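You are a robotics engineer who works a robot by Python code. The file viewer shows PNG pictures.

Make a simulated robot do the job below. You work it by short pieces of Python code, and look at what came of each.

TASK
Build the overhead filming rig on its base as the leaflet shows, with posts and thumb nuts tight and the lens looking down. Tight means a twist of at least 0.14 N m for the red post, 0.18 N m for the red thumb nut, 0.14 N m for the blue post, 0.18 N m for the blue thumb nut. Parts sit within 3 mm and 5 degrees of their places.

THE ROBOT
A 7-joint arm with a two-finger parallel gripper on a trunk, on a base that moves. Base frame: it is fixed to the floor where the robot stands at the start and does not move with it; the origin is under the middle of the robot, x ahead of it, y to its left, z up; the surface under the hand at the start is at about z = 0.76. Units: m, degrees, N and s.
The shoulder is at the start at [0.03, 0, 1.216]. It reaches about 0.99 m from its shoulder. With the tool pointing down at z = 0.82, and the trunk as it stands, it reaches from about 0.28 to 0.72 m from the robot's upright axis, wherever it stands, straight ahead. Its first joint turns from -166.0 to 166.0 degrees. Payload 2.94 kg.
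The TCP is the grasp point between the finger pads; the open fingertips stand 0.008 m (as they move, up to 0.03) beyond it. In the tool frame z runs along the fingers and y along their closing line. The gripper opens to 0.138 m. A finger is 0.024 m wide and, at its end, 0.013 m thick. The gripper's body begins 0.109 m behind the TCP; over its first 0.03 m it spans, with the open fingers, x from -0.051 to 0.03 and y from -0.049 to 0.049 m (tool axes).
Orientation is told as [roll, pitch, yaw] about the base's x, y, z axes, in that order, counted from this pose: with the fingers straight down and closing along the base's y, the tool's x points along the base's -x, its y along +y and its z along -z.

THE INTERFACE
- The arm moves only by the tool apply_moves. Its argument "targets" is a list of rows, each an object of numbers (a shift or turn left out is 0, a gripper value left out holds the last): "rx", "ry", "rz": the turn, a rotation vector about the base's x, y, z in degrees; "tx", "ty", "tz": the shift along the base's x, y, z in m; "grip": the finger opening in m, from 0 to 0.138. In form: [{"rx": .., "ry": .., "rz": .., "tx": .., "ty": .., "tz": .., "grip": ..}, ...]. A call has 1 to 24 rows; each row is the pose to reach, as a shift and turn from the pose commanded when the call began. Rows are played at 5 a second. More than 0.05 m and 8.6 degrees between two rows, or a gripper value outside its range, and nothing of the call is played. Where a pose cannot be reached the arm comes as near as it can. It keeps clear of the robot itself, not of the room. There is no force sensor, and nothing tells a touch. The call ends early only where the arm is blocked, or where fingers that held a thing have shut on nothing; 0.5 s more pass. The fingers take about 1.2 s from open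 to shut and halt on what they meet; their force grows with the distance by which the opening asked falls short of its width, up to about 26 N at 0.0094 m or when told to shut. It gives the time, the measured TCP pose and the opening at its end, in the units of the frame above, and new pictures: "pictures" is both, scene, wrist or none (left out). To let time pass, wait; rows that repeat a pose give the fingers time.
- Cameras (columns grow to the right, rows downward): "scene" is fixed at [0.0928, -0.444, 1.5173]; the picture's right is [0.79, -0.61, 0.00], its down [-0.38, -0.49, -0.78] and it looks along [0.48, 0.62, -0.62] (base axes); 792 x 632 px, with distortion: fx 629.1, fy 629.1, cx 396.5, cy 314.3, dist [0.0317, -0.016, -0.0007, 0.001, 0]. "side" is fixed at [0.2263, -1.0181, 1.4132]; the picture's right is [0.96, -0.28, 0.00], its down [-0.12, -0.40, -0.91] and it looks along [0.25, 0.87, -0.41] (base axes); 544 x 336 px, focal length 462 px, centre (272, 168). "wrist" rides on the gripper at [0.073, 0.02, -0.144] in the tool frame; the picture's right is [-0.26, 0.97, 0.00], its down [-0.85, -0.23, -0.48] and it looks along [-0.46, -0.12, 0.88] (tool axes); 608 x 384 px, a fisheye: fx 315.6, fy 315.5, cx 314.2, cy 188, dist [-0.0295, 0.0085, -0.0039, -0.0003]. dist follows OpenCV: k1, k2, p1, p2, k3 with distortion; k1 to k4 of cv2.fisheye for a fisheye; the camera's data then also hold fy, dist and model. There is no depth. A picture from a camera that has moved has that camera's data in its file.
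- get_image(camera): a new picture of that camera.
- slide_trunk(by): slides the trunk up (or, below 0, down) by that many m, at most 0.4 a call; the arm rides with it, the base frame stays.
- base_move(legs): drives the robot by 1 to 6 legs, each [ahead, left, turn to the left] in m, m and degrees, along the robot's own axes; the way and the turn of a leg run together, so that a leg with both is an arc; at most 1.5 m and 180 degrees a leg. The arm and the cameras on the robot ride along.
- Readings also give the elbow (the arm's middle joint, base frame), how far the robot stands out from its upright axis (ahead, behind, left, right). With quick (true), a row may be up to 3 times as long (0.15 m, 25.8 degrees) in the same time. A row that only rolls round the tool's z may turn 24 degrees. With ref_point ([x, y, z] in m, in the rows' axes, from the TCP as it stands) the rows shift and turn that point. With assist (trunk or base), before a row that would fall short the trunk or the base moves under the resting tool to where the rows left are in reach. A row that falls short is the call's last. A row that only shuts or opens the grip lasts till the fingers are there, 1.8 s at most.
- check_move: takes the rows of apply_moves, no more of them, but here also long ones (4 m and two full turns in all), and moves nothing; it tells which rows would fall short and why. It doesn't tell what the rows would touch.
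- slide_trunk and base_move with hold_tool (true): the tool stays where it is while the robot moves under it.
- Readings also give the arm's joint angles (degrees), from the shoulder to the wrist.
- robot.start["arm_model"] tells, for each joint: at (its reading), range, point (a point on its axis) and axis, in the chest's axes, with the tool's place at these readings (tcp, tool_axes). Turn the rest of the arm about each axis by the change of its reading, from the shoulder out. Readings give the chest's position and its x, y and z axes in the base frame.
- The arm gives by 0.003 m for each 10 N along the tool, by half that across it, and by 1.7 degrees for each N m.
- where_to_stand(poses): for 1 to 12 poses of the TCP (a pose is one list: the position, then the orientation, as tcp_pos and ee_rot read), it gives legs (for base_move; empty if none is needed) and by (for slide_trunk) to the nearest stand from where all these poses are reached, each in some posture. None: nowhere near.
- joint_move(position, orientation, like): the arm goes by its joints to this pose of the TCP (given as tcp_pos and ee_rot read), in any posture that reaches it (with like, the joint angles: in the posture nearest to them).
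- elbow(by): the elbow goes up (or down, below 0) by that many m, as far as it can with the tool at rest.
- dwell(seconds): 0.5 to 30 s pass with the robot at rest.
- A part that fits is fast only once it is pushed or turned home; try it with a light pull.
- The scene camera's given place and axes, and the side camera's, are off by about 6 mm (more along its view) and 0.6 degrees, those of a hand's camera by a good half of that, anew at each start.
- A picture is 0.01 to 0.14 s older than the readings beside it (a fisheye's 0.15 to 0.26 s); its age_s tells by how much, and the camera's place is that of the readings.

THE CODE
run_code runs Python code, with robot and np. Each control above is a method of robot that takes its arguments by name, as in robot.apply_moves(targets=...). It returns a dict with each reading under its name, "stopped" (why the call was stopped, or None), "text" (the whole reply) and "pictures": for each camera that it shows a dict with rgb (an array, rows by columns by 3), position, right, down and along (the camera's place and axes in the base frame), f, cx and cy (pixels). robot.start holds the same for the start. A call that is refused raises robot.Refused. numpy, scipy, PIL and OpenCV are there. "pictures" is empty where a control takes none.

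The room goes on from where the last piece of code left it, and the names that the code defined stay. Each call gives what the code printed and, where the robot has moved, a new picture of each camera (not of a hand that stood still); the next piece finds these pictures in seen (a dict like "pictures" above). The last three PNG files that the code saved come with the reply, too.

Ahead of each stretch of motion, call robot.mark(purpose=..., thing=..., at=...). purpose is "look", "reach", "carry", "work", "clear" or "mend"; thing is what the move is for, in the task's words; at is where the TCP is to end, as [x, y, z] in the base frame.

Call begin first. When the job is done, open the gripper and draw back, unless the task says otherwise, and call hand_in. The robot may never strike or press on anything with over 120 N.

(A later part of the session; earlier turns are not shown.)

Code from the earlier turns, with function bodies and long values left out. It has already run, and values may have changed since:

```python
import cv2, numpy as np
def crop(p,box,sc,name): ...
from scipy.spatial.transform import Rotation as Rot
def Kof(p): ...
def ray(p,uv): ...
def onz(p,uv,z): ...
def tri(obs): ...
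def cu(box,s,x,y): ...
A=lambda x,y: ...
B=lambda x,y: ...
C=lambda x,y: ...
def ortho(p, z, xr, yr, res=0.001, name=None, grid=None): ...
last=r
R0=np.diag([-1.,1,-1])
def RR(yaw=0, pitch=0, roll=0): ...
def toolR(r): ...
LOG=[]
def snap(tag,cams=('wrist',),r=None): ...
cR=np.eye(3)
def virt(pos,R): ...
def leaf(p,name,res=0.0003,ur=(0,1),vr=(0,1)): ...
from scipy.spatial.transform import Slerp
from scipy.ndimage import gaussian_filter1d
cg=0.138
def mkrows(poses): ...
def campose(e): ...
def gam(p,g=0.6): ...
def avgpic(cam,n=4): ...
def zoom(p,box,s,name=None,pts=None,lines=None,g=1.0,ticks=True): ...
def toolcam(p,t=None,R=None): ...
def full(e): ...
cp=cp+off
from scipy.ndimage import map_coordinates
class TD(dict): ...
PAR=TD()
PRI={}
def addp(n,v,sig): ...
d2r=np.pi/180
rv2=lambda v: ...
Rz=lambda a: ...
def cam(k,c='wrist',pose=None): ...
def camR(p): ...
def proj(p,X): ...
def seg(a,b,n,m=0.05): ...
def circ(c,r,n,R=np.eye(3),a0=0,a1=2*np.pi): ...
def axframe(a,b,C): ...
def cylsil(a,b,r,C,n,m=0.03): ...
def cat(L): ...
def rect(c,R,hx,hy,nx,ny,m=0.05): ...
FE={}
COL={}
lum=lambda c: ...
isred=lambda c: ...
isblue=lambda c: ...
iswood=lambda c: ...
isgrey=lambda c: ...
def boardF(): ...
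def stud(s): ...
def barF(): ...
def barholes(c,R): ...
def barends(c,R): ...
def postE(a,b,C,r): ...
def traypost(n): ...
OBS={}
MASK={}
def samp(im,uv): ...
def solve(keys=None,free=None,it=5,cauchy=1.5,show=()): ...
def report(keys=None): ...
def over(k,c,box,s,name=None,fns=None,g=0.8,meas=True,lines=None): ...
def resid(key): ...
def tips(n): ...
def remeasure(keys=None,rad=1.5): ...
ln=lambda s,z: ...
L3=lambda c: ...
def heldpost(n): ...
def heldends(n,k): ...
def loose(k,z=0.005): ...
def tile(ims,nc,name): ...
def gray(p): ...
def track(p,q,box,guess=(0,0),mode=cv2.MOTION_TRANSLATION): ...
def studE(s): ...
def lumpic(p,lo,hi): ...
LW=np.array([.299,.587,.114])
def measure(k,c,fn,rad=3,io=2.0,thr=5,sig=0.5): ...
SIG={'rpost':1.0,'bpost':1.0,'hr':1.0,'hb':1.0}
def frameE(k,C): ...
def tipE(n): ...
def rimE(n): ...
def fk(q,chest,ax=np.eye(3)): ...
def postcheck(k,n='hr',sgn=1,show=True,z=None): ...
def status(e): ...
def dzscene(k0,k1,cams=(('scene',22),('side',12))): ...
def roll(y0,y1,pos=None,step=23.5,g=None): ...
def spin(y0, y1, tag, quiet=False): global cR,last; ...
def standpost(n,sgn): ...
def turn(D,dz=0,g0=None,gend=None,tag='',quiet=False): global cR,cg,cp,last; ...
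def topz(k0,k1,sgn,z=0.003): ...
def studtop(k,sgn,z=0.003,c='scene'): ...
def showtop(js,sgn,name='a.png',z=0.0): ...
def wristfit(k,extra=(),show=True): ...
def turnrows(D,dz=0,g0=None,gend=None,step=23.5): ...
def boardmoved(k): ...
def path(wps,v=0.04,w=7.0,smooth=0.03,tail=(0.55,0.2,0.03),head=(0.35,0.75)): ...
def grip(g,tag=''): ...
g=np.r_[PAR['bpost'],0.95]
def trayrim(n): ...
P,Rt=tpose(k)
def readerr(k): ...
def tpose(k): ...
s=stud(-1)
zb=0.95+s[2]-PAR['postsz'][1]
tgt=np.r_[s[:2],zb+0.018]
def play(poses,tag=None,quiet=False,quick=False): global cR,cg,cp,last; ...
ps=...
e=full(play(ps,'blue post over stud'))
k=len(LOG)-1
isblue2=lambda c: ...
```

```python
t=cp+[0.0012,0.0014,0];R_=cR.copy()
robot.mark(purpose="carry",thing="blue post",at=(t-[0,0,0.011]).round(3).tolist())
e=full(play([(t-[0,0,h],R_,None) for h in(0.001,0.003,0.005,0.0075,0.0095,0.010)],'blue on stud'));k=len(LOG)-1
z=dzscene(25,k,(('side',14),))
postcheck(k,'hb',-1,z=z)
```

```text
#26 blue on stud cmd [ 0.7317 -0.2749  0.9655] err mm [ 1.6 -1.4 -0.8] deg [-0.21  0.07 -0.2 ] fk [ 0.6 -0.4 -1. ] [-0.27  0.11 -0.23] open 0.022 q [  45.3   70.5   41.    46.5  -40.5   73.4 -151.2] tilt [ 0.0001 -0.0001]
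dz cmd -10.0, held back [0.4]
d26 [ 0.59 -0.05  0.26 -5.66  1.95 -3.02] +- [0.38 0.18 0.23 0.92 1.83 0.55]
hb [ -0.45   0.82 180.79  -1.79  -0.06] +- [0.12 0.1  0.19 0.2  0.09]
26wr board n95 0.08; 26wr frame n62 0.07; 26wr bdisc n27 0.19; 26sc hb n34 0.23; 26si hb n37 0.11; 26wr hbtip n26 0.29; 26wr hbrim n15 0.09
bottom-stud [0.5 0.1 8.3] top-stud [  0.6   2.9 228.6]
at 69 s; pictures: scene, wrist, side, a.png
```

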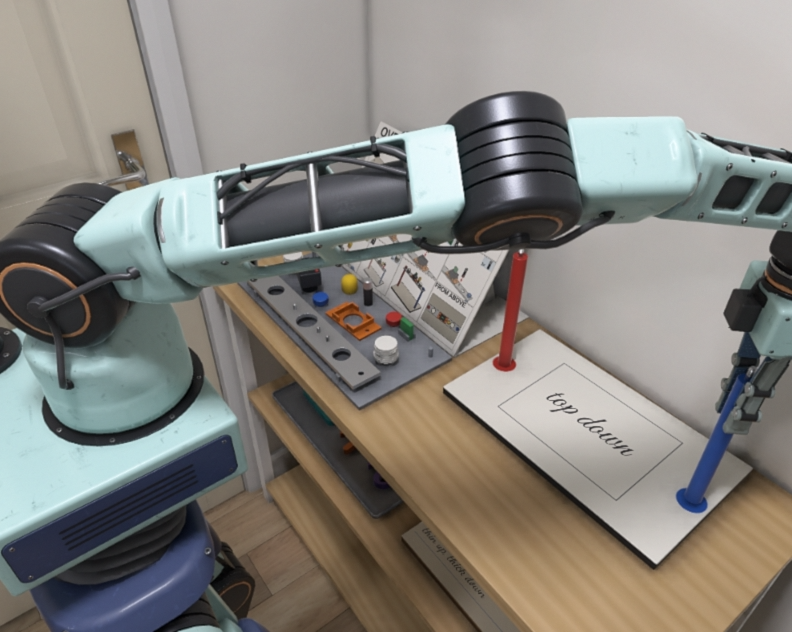

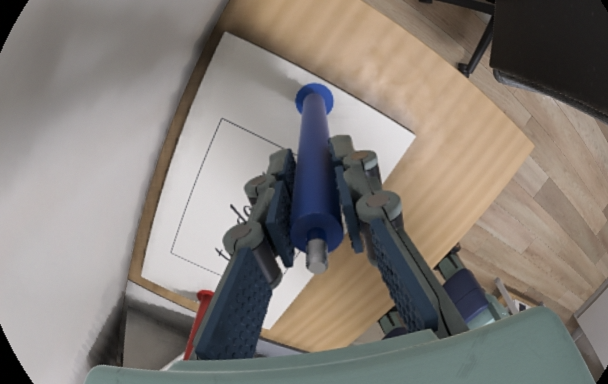

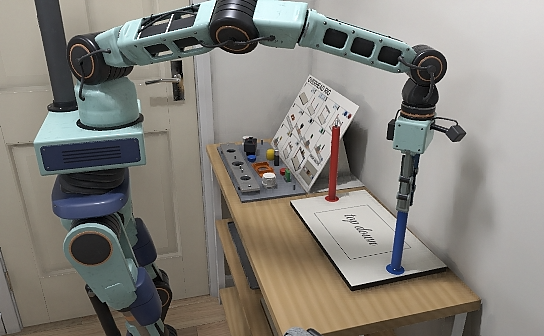

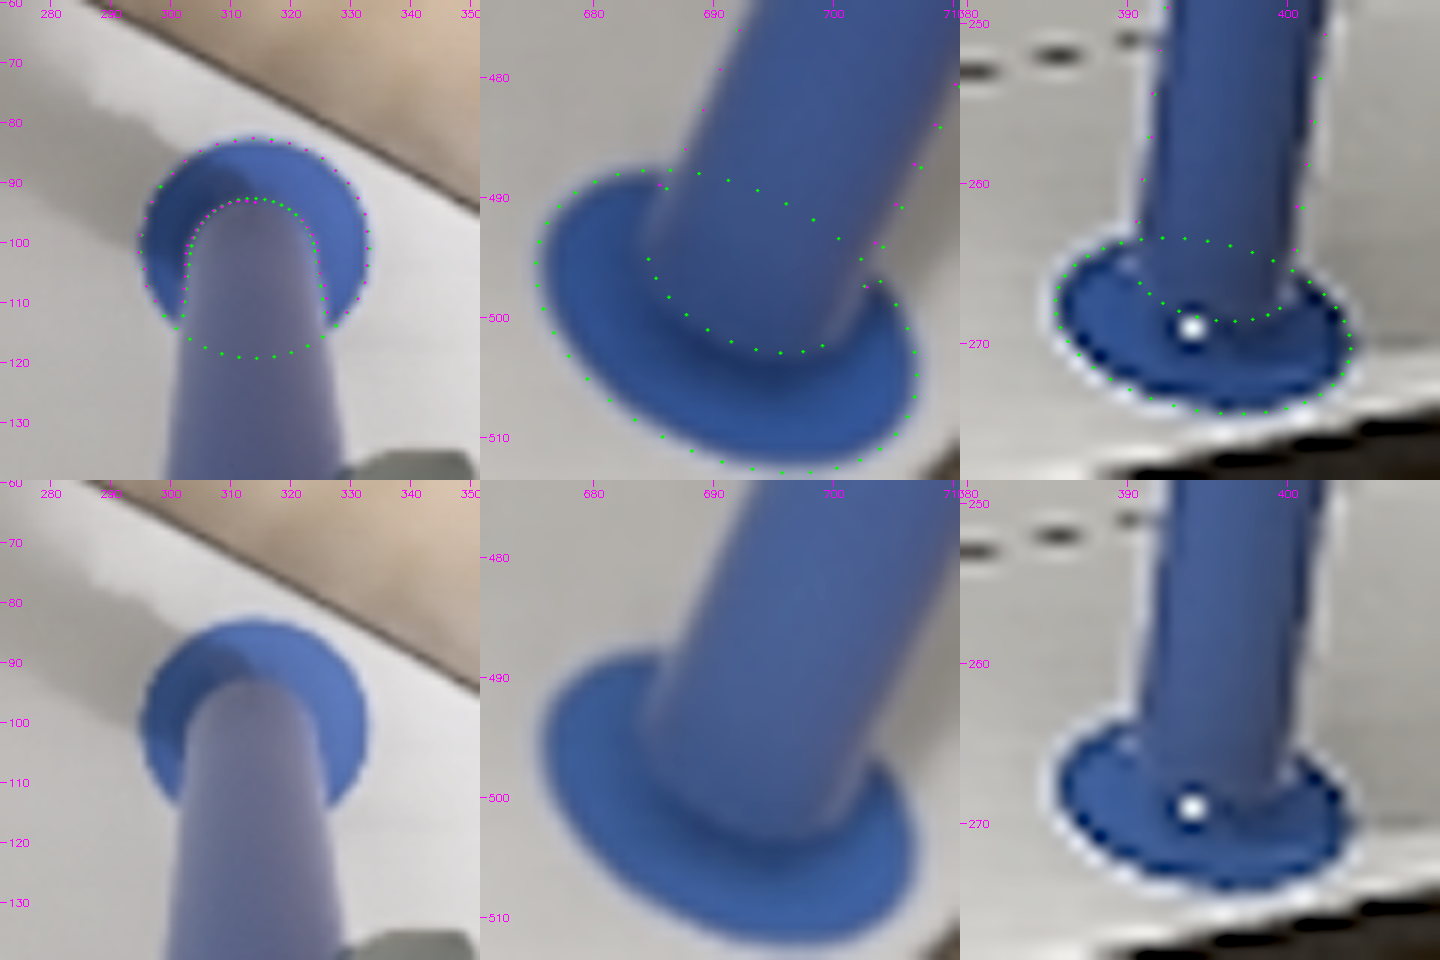

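```python
t=np.array([0.7303,-0.2762,0.9592])
robot.mark(purpose="work",thing="blue post",at=t.round(3).tolist())
e=full(play([((cp+t)/2,cR,None),(t,cR,None)],'blue on thread'))
print(robot.check_move(targets=turnrows(-334))['text'])
e=turn(-334,0,tag='b stroke 1');k=len(LOG)-1;print(last['text'])
postcheck(k,'hb',-1)
def showtop(js,sgn,name='b.png',z=0.0,c='scene'):
    p=cam(js[0],c);T=stud(sgn)+[0,0,0.22+z];u=proj(p,T)[0];h=1 if sgn>0 else 1.4
    tile([zoom(LOG[j][c],(u[0]-12*h,u[1]-20*h,u[0]+12*h,u[1]+8*h),int(16/h),g=.7,lines=[proj(p,circ(T,0.011,40)[0]),proj(p,circ(T+[0,0,0.02],0.004,40)[0])]) for j in js],len(js),name)
showtop([k],-1)
```

```text
#27 blue on thread cmd [ 0.7303 -0.2762  0.9592] err mm [1.3 0.4 4.2] deg [-0.21 -0.07 -0.3 ] fk [ 0.9 -0.5  4. ] [-0.24 -0.02 -0.29] open 0.022 q [  45.6   70.5   41.    46.9  -40.5   73.  -151.2] tilt [-0.0003  0.0002]
every row is in reach
#28 b stroke 1 cmd [ 0.7303 -0.2762  0.9592] err mm [ 2.5 -0.3  4.2] deg [ 0.07 -0.44  0.2 ] fk [ 1.1 -0.3  3. ] [-0.   -0.52  0.23] open 0.0215 q [ 25.4  65.6 -13.8  47.6  13.9  67.6 161.3] tilt [0.     0.0003]
time: 73.2
tcp_pos: [0.7328, -0.2765, 0.9634]
ee_rot: [-0.2, 0.4, 162.2]
opening: 0.0215
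joint angles: [25.4, 65.6, -13.8, 47.6, 13.9, 67.6, 161.3]
elbow: [0.4532, -0.0865, 1.3374]
joints allow a turn about the tool's z of: [10.0, -360.0]
trunk travel left (down, up): [-0.436, 0.017]
robot x, y, heading: [0.1208, 0.0695, 0.1]
stands out: [0.699, 0.283, 0.283, 0.41]
chest position: [0.1174, 0.072, 1.2159]
chest axes: [[1.0, 0.0001, 0.0], [-0.0001, 1.0, -0.0003], [0.0, 0.0003, 1.0]]
d28 [ 0.73 -0.46  2.02  1.16 -4.38 64.57] +- [0.5  0.25 0.52 1.53 2.49 1.34]
hb [ -1.23   0.02 180.84  -1.46  -0.02] +- [0.11 0.12 0.18 0.18 0.08]
28wr board n49 0.13; 28wr frame n51 0.07; 28wr bdisc n29 0.17; 28sc hb n30 0.35; 28si hb n35 0.21; 28wr hbtip n22 0.14; 28wr hbrim n20 0.21
bottom-stud [0.1 0.2 3.7] top-stud [ -1.1  -0.  224. ]
at 73 s; pictures: scene, wrist, side, a.png, b.png
```

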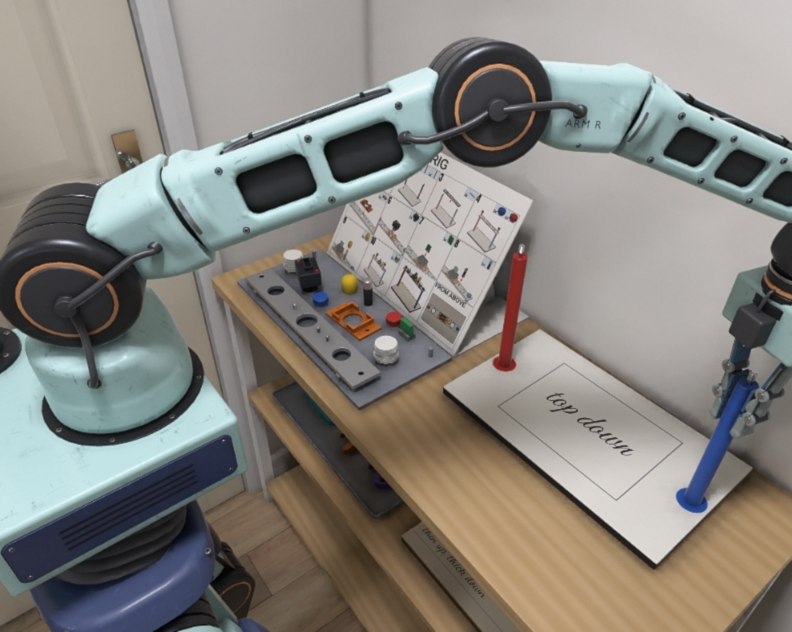

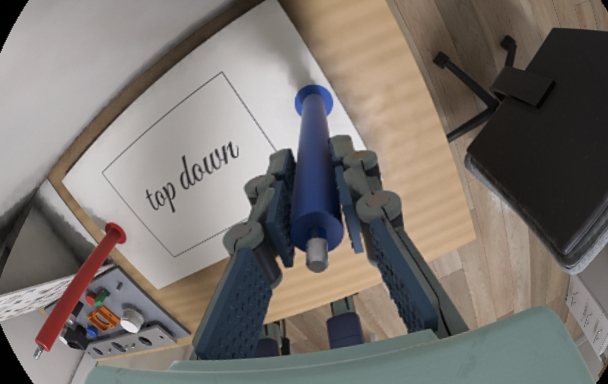

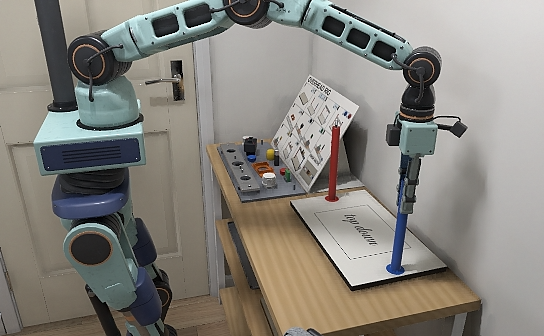

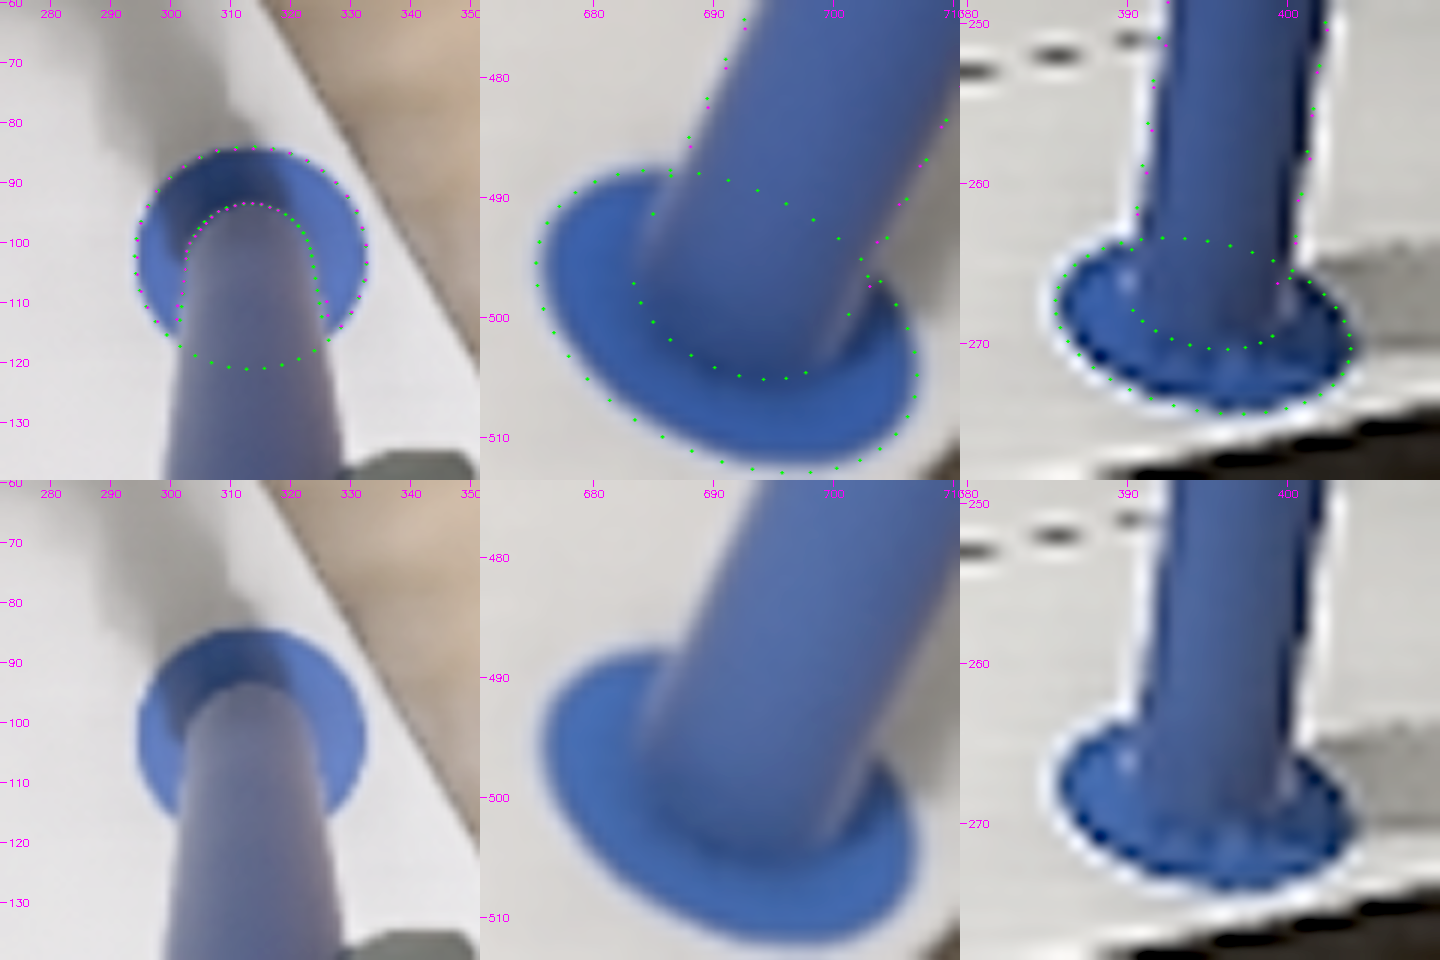

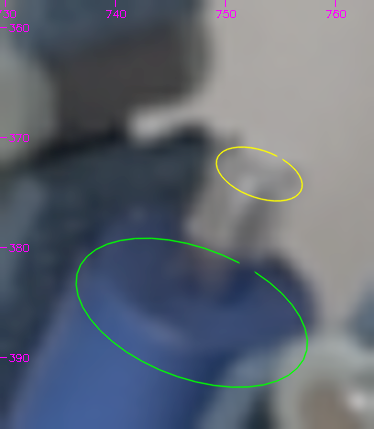

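```python
e=turn(338,0.001,g0=0.034,tag='rewind')
e=turn(-338,-0.001,g0=0.0,tag='b stroke 2');k=len(LOG)-1
showtop([28,29,30],-1)
def btop(k0,k1):
    p=cam(k0,'scene');T=stud(-1)+[0,0,0.222];u=proj(p,T)[0];s=proj(p,T+[0,0,0.001])[0]-u
    o=[]
    for k in(k0,k1):
        im=LOG[k]['scene']['rgb'].astype(float);ts=np.arange(0,18,0.1);pts=u+[5.5,2.5]+ts[:,None]*s
        Y=map_coordinates(im@LW,[pts[:,1],pts[:,0]],order=3);g=np.gradient(Y);i=g.argmax();w=np.clip(g-0.4*g[i],0,None)*(abs(ts-ts[i])<3);o.append((w*ts).sum()/w.sum())
    print('rim moved %.2f mm'%(o[1]-o[0]),o)
btop(28,30)
```

```text
#29 rewind cmd [ 0.7303 -0.2762  0.9602] err mm [0.5 0.4 0.2] deg [-0.01  0.14  0.  ] fk [-0.2  0.3 -0.4] [0.05 0.23 0.21] open 0.034 q [  45.7   70.9   41.4   46.7  -40.8   73.3 -155.7] tilt [0. 0.]
#30 b stroke 2 cmd [ 0.7303 -0.2762  0.9592] err mm [ 0.4  0.2 -0.2] deg [ 0.1  -0.03 -0.1 ] fk [ 0.  -0.2  0.1] [ 0.11 -0.1  -0.1 ] open 0.0215 q [ 25.9  66.  -12.6  47.1  12.6  67.9 162.2] tilt [0.0001 0.0003]
rim moved -1.10 mm [np.float64(9.37167401104742), np.float64(8.27349506764873)]
at 82 s; pictures: scene, wrist, side, b.png
```

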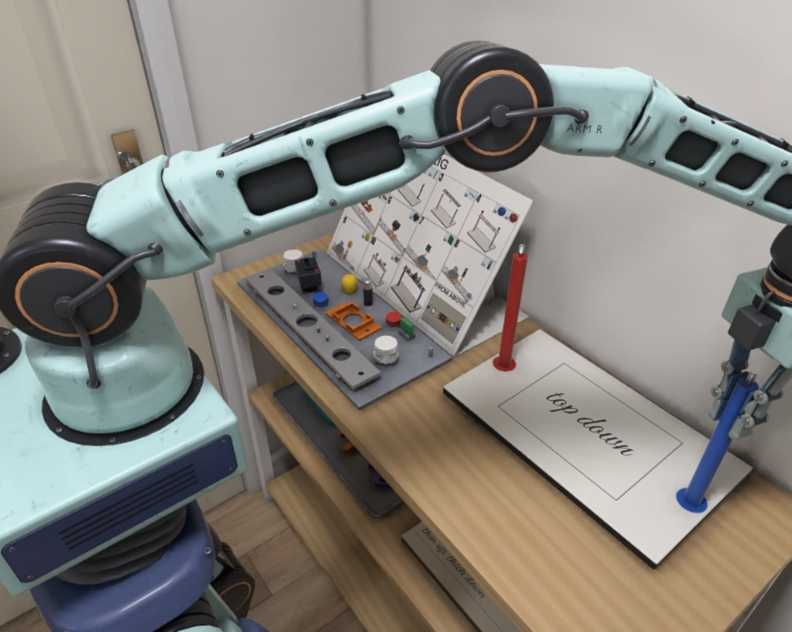

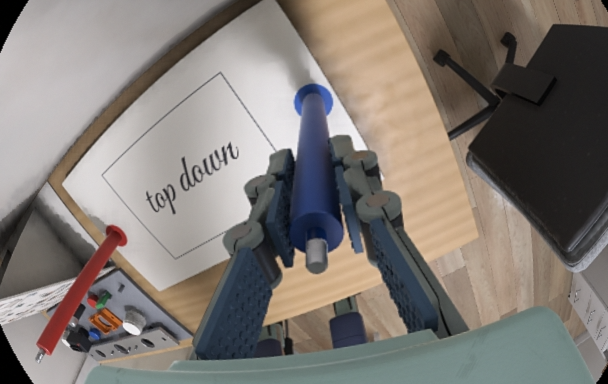

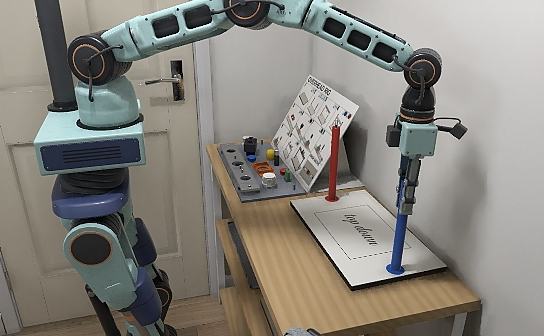

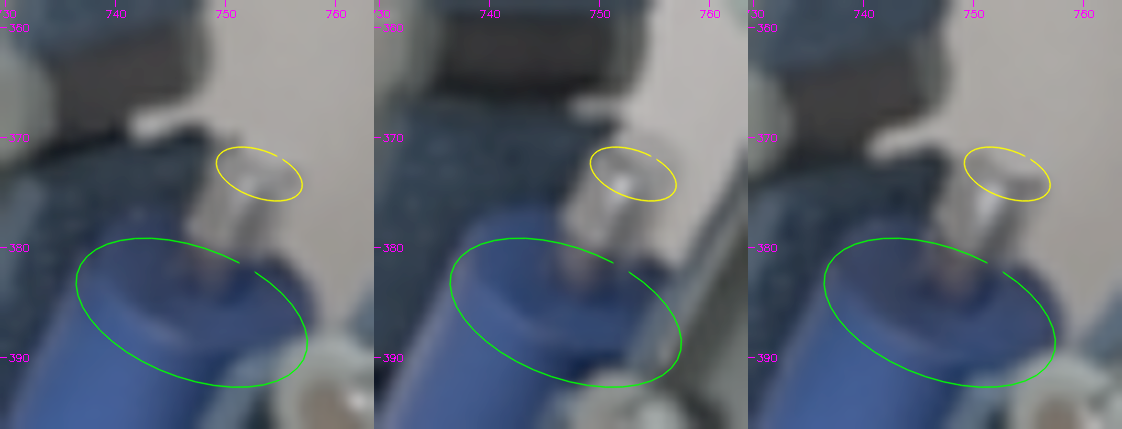

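```python
for i in(3,4):
    e=turn(338,0.001,g0=0.034,tag='rewind')
    e=turn(-338,-0.001,g0=0.0,tag='b stroke %d'%i);k=len(LOG)-1
    btop(k-2,k)
showtop([28,30,32,34],-1)
```

```text
#31 rewind cmd [ 0.7303 -0.2762  0.9602] err mm [-0.4  0.4 -0.3] deg [-0.01  0.14  0.  ] fk [-1.2 -0.  -0.4] [-0.2   0.05 -0.14] open 0.0339 q [  46.7   71.1   43.5   47.8  -43.1   73.1 -154.3] tilt [0.     0.0001]
#32 b stroke 3 cmd [ 0.7303 -0.2762  0.9592] err mm [-0.1  0.  -0.8] deg [ 0.06 -0.13 -0.2 ] fk [-0.5  1.   0.2] [ 0.06 -0.04 -0.17] open 0.0216 q [ 25.6  65.8 -13.   47.6  12.9  67.7 162.2] tilt [-0.0002  0.0002]
rim moved -0.85 mm [np.float64(8.27349506764873), np.float64(7.424835808160184)]
#33 rewind cmd [ 0.7303 -0.2762  0.9602] err mm [ 0.9  0.  -0.2] deg [-0.23  0.19 -0.1 ] fk [-0.5  0.3  0.5] [-0.19  0.13 -0.02] open 0.0342 q [  46.3   71.    42.8   47.4  -42.4   73.2 -154.7] tilt [ 0.0001 -0.0001]
#34 b stroke 4 cmd [ 0.7303 -0.2762  0.9592] err mm [0.4 0.3 0.3] deg [ 0.06 -0.13 -0.1 ] fk [-0.1 -0.3  0.9] [ 0.14 -0.23 -0.04] open 0.0215 q [ 26.2  65.7 -11.9  47.4  12.   67.7 162.3] tilt [0.0001 0.0002]
rim moved -1.48 mm [np.float64(7.424835808160184), np.float64(5.947455439461457)]
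at 99 s; pictures: scene, wrist, side, b.png
```

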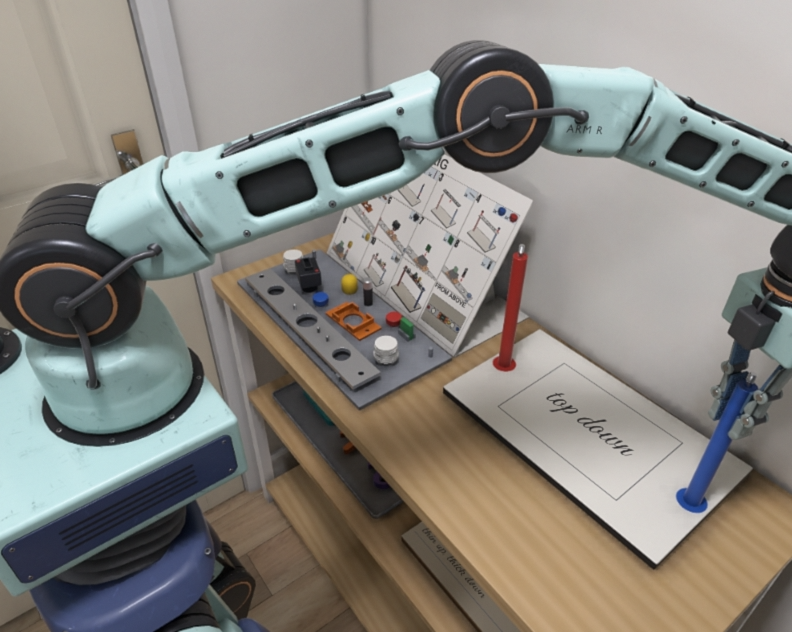

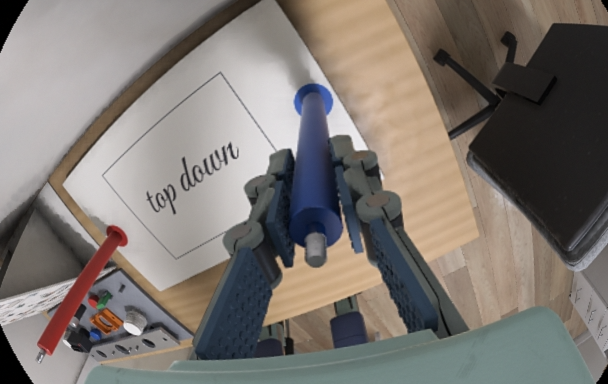

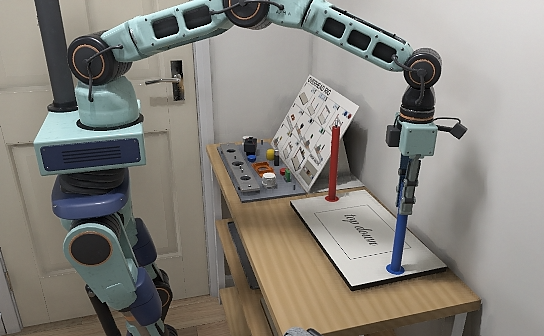

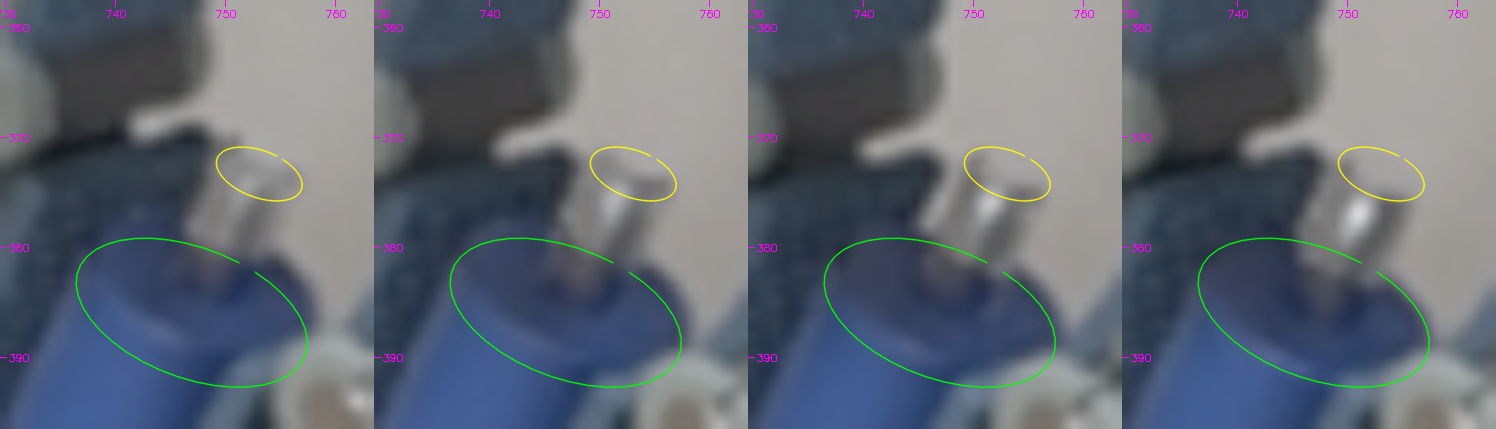

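```python
e=turn(190,0.0,g0=0.034,tag='rewind')
e=turn(-190,-0.0,g0=0.0,tag='b stroke 5');k=len(LOG)-1
btop(k-2,k)
showtop([30,32,34,36],-1)
```

```text
#35 rewind cmd [ 0.7303 -0.2762  0.9592] err mm [ 0.6 -0.1 -0.5] deg [-0.09  0.11  0.2 ] fk [-0.2  0.1 -0.8] [-0.07  0.14  0.2 ] open 0.0339 q [ 38.4  66.9  19.9  47.1 -19.8  68.6 -15. ] tilt [0. 0.]
#36 b stroke 5 cmd [ 0.7303 -0.2762  0.9592] err mm [ 1.1  1.  -0.6] deg [ 0.1  -0.03  0.2 ] fk [ 0.7  0.5 -0.6] [ 0.   -0.09  0.17] open 0.0216 q [ 26.1  65.9 -11.8  47.1  11.7  67.8 162.4] tilt [0.0004 0.    ]
rim moved -0.24 mm [np.float64(5.947455439461457), np.float64(5.706150980317661)]
at 105 s; pictures: scene, wrist, side, b.png
```

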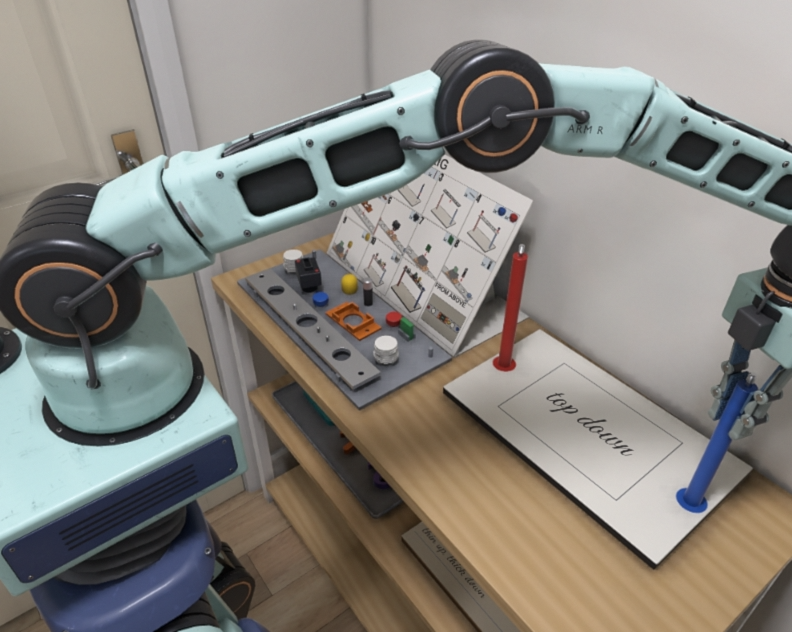

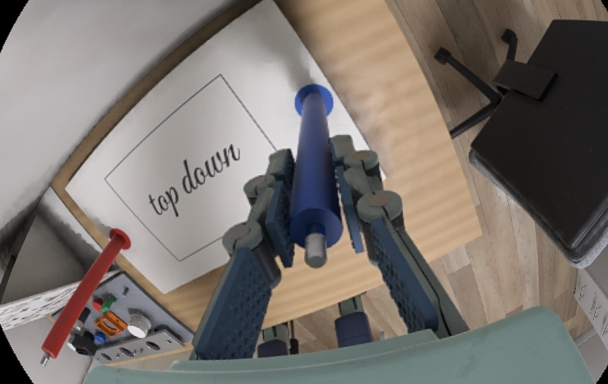

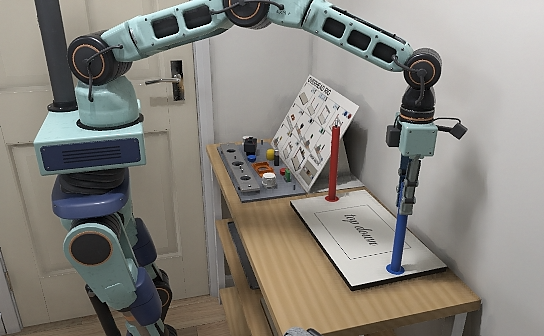

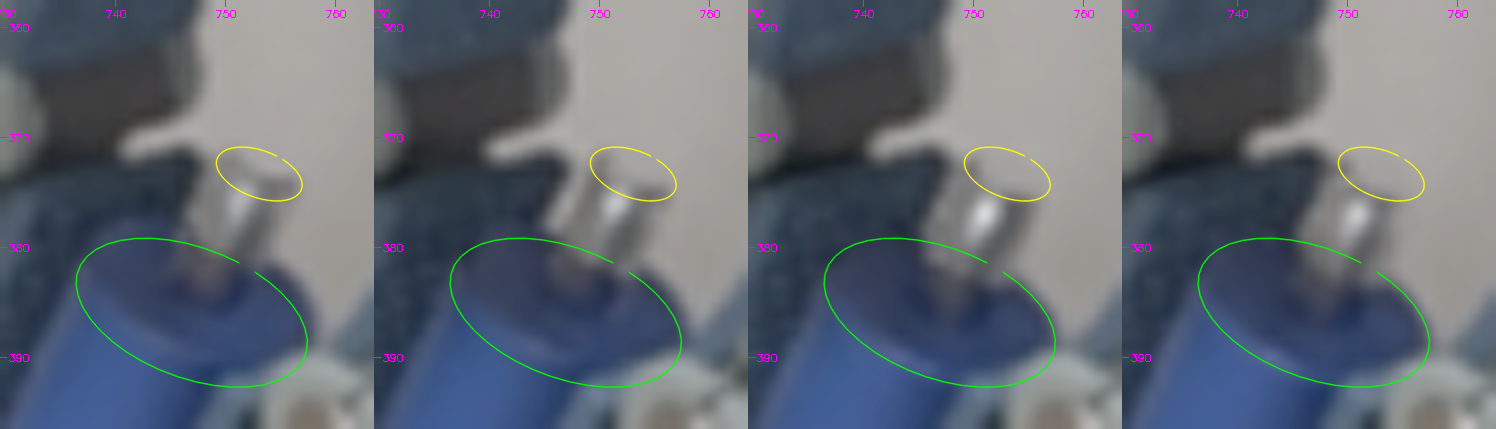

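```python
for j in(32,34,36): wristfit(j)
print(last['time'])
e=turn(-6,0,tag='firm');k=len(LOG)-1;wristfit(k);print(last['time']);btop(36,k)
```

```text
pose by picture #32: mm [-0.2 -0.1 -0.4] deg [ 0.03 -0.01  1.37]
pose by picture #34: mm [ 0.5 -0.3  0.3] deg [0.09 0.01 3.  ]
pose by picture #36: mm [ 0.9 -0.5  0. ] deg [ 0.18 -0.15  2.02]
105.0
#37 firm cmd [ 0.7303 -0.2762  0.9592] err mm [ 0.7  0.9 -0.6] deg [ 0.33 -0.25  0.2 ] fk [-0.2  1.1 -1.4] [ 0.25 -0.21  0.15] open 0.0217 q [ 25.8  65.8 -12.7  47.6  12.9  67.6 167.8] tilt [0.0003 0.0001]
pose by picture #37: mm [ 0.8 -0.6 -0. ] deg [ 0.11 -0.01  1.99]
105.6
rim moved -0.08 mm [np.float64(5.706150980317661), np.float64(5.628614713297685)]
at 106 s; pictures: scene, wrist, side
```

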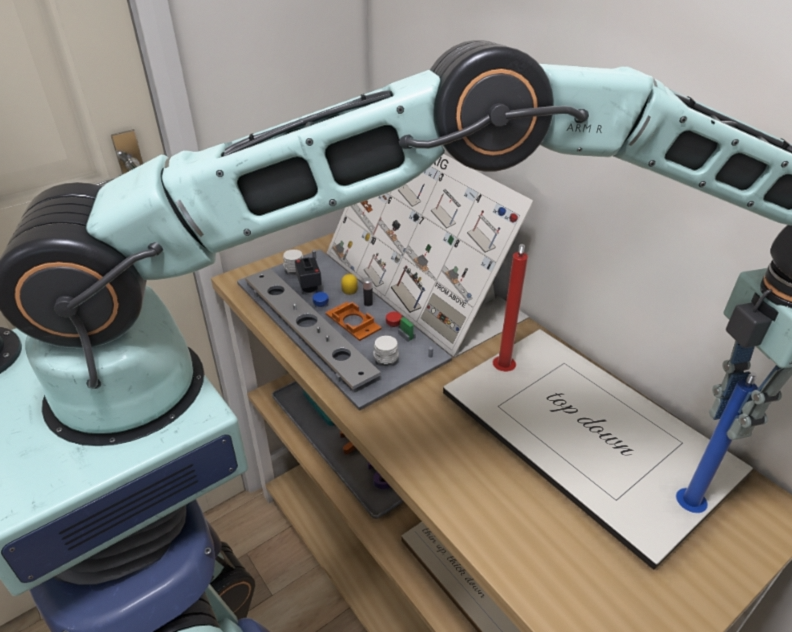

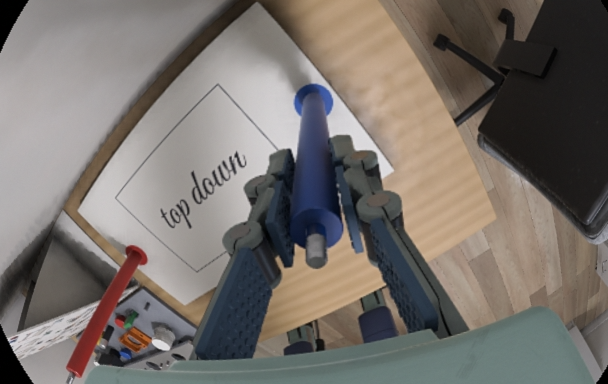

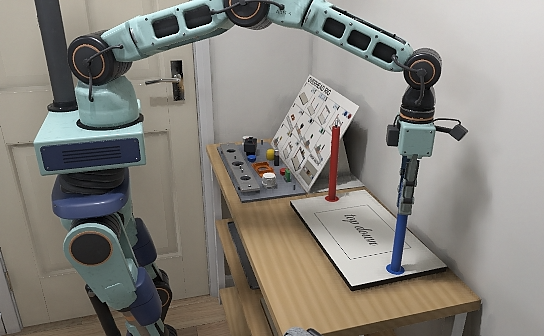

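```python
robot.mark(purpose="clear",thing="blue post",at=[0.730,-0.276,1.07])
e=grip(0.045,'blue post released');k=len(LOG)-1;wristfit(k);btop(36,k)
# look at the bar's cross-section
p=cam(38,'scene');tile([zoom(LOG[38]['scene'],(320,345,400,405),10,g=.7),zoom(LOG[38]['side'],(225,165,285,210),13,g=.7),zoom(LOG[0]['wrist'],(425,65,505,125),10,g=.7),zoom(LOG[22]['wrist'],(70,110,150,170),10,g=.7)],2,'a.png')
```

```text
#38 blue post released cmd [ 0.7303 -0.2762  0.9592] err mm [ 0.  -2.   0.1] deg [-0.27  0.12  0.1 ] fk [-0.5 -0.3 -1. ] [-0.21  0.06  0.08] open 0.0447 q [ 25.6  65.9 -13.   47.4  12.6  67.7 168.1] tilt [0. 0.]
pose by picture #38: mm [-0.5 -2.2  0.6] deg [-0.32  0.12  0.12]
rim moved 0.06 mm [np.float64(5.706150980317661), np.float64(5.770160626515101)]
at 106 s; pictures: scene, wrist, side, a.png
```

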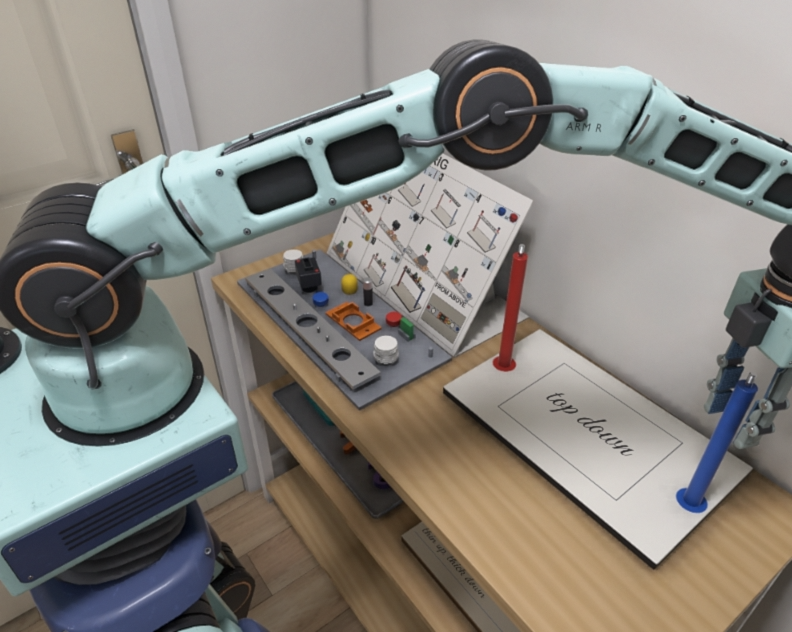

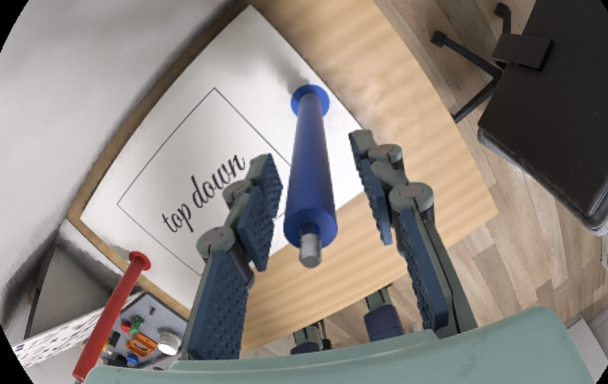

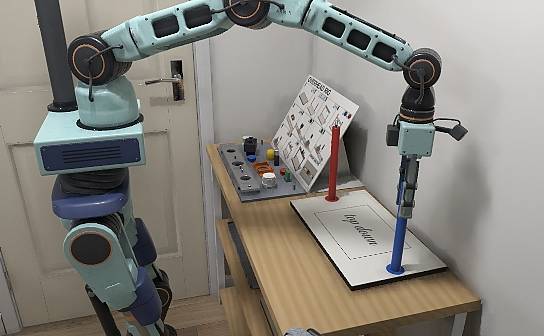

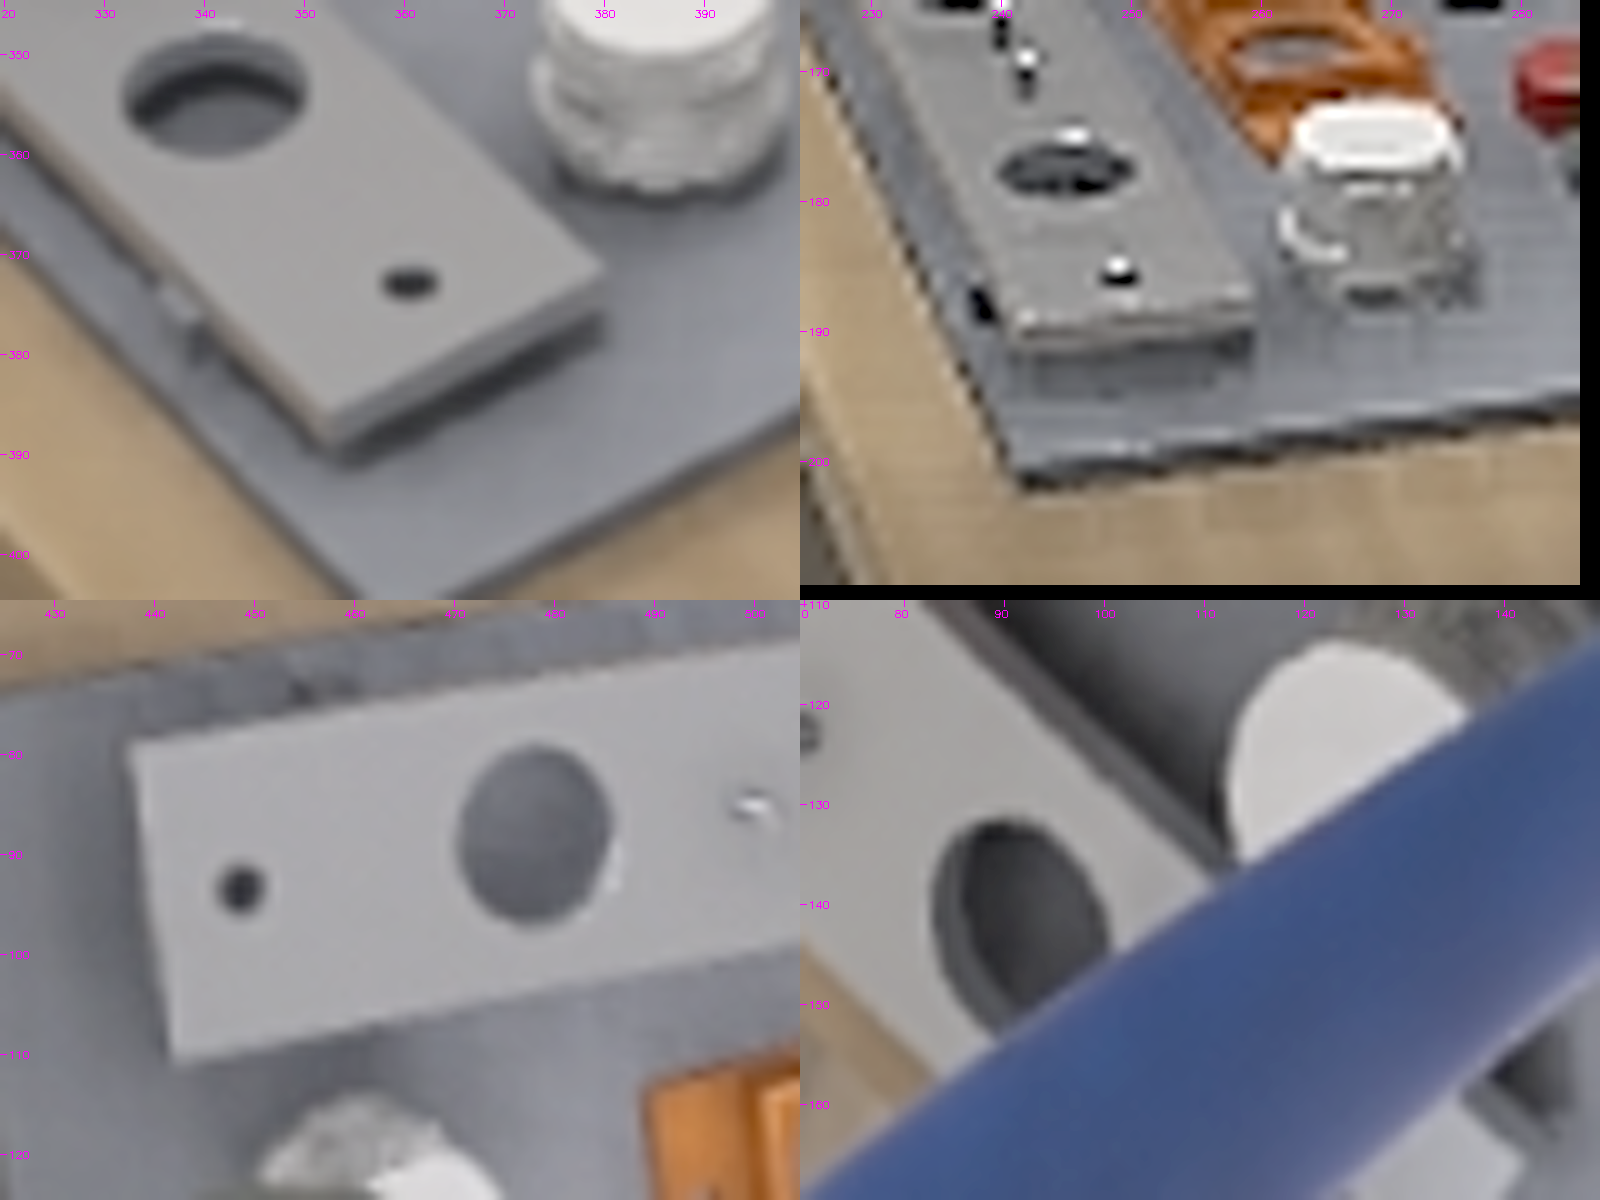

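```python
robot.mark(purpose="work",thing="blue post",at=cp.round(3).tolist())
e=turn(214,0.0,tag='rewind')
e=turn(-130,0.0,g0=0.0,tag='b stroke 6');k=len(LOG)-1
e=grip(0.045,'blue post released');k=len(LOG)-1;wristfit(k);btop(38,k)
showtop([34,38,k],-1)
```

```text
#39 rewind cmd [ 0.7303 -0.2762  0.9592] err mm [ 0.  -1.9  0. ] deg [ 0.12 -0.08  0.4 ] fk [-0.9 -1.4 -1.3] [ 0.06 -0.09  0.24] open 0.0451 q [ 39.6  67.   22.4  47.3 -22.   68.8 -32.4] tilt [0. 0.]
#40 b stroke 6 cmd [ 0.7303 -0.2762  0.9592] err mm [ 0.5 -0.6  0.6] deg [-0.22  0.01  0.3 ] fk [-0.5  0.6 -0.6] [-0.11  0.03  0.29] open 0.0222 q [31.4 65.3  1.8 47.5 -1.9 67.2 89.8] tilt [0. 0.]
#41 blue post released cmd [ 0.7303 -0.2762  0.9592] err mm [ 0.5 -0.7  0.7] deg [-0.22  0.01 -0.1 ] fk [ 0.5  0.9 -0.1] [-0.16 -0.06 -0.19] open 0.0447 q [31.3 65.3  1.7 47.4 -1.8 67.2 90.3] tilt [0. 0.]
pose by picture #41: mm [ 1.4 -0.8  0.5] deg [-0.2   0.32 -0.08]
rim moved -0.07 mm [np.float64(5.770160626515101), np.float64(5.699151086640027)]
at 112 s; pictures: scene, wrist, side, b.png
```

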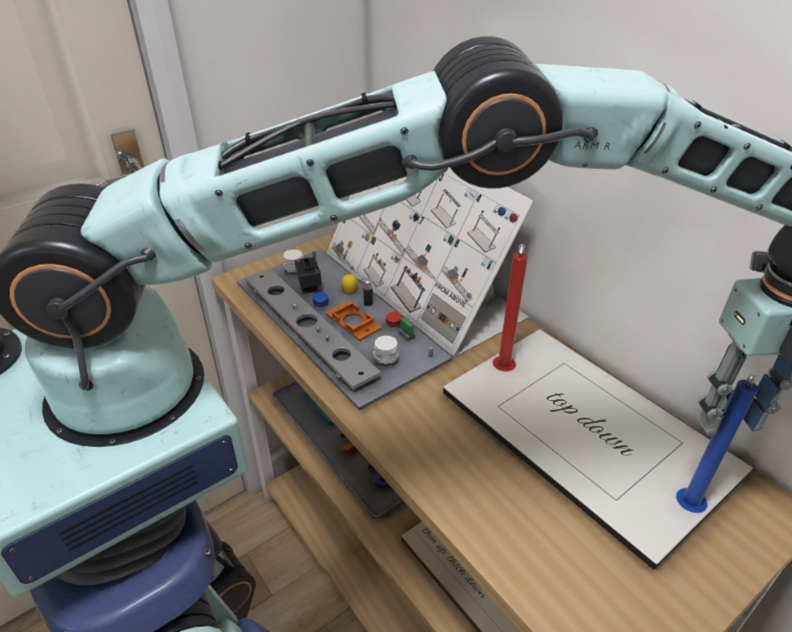

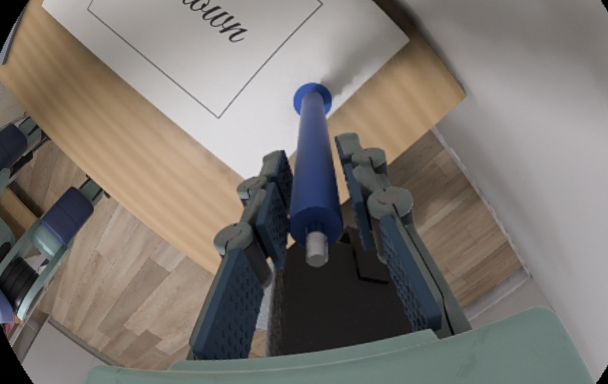

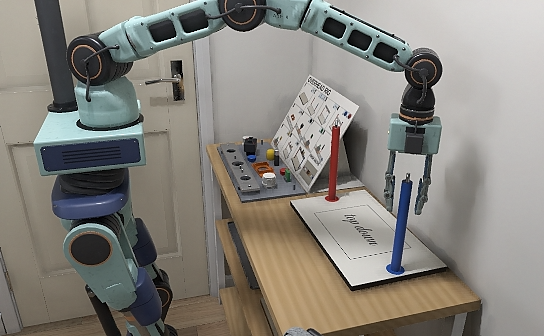

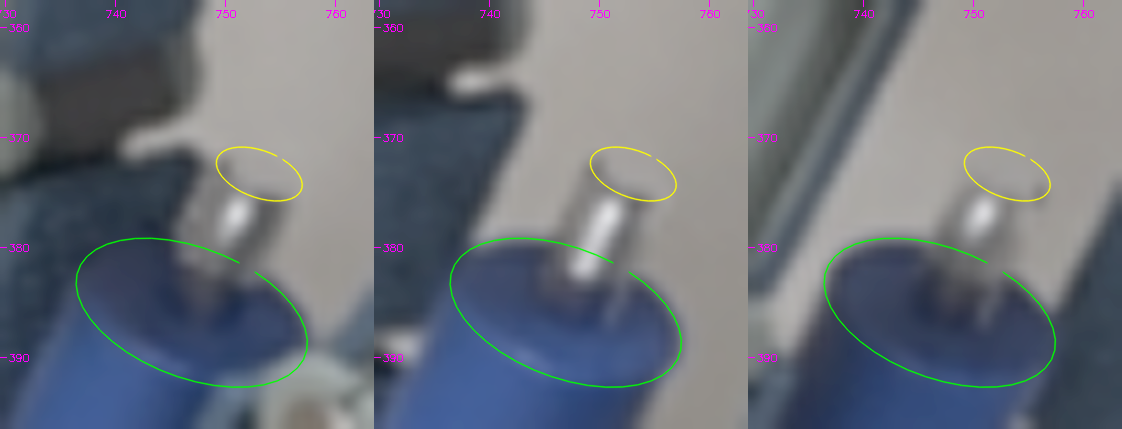

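```python
LOG[41]['scene']=avgpic('scene',8);LOG[41]['side']=avgpic('side',8)
zoom(LOG[41]['scene'],(275,240,425,372),10,'a.png',g=.7)
zoom(LOG[1]['wrist'],(395,30,585,120),8,'b.png',g=.7)
tile([zoom(LOG[22]['wrist'],(25,0,175,135),6,g=.7),zoom(LOG[18]['wrist'],(15,155,195,255),5,g=.7)],2,'c.png')
```

```text
at 112 s; pictures: a.png, b.png, c.png
```

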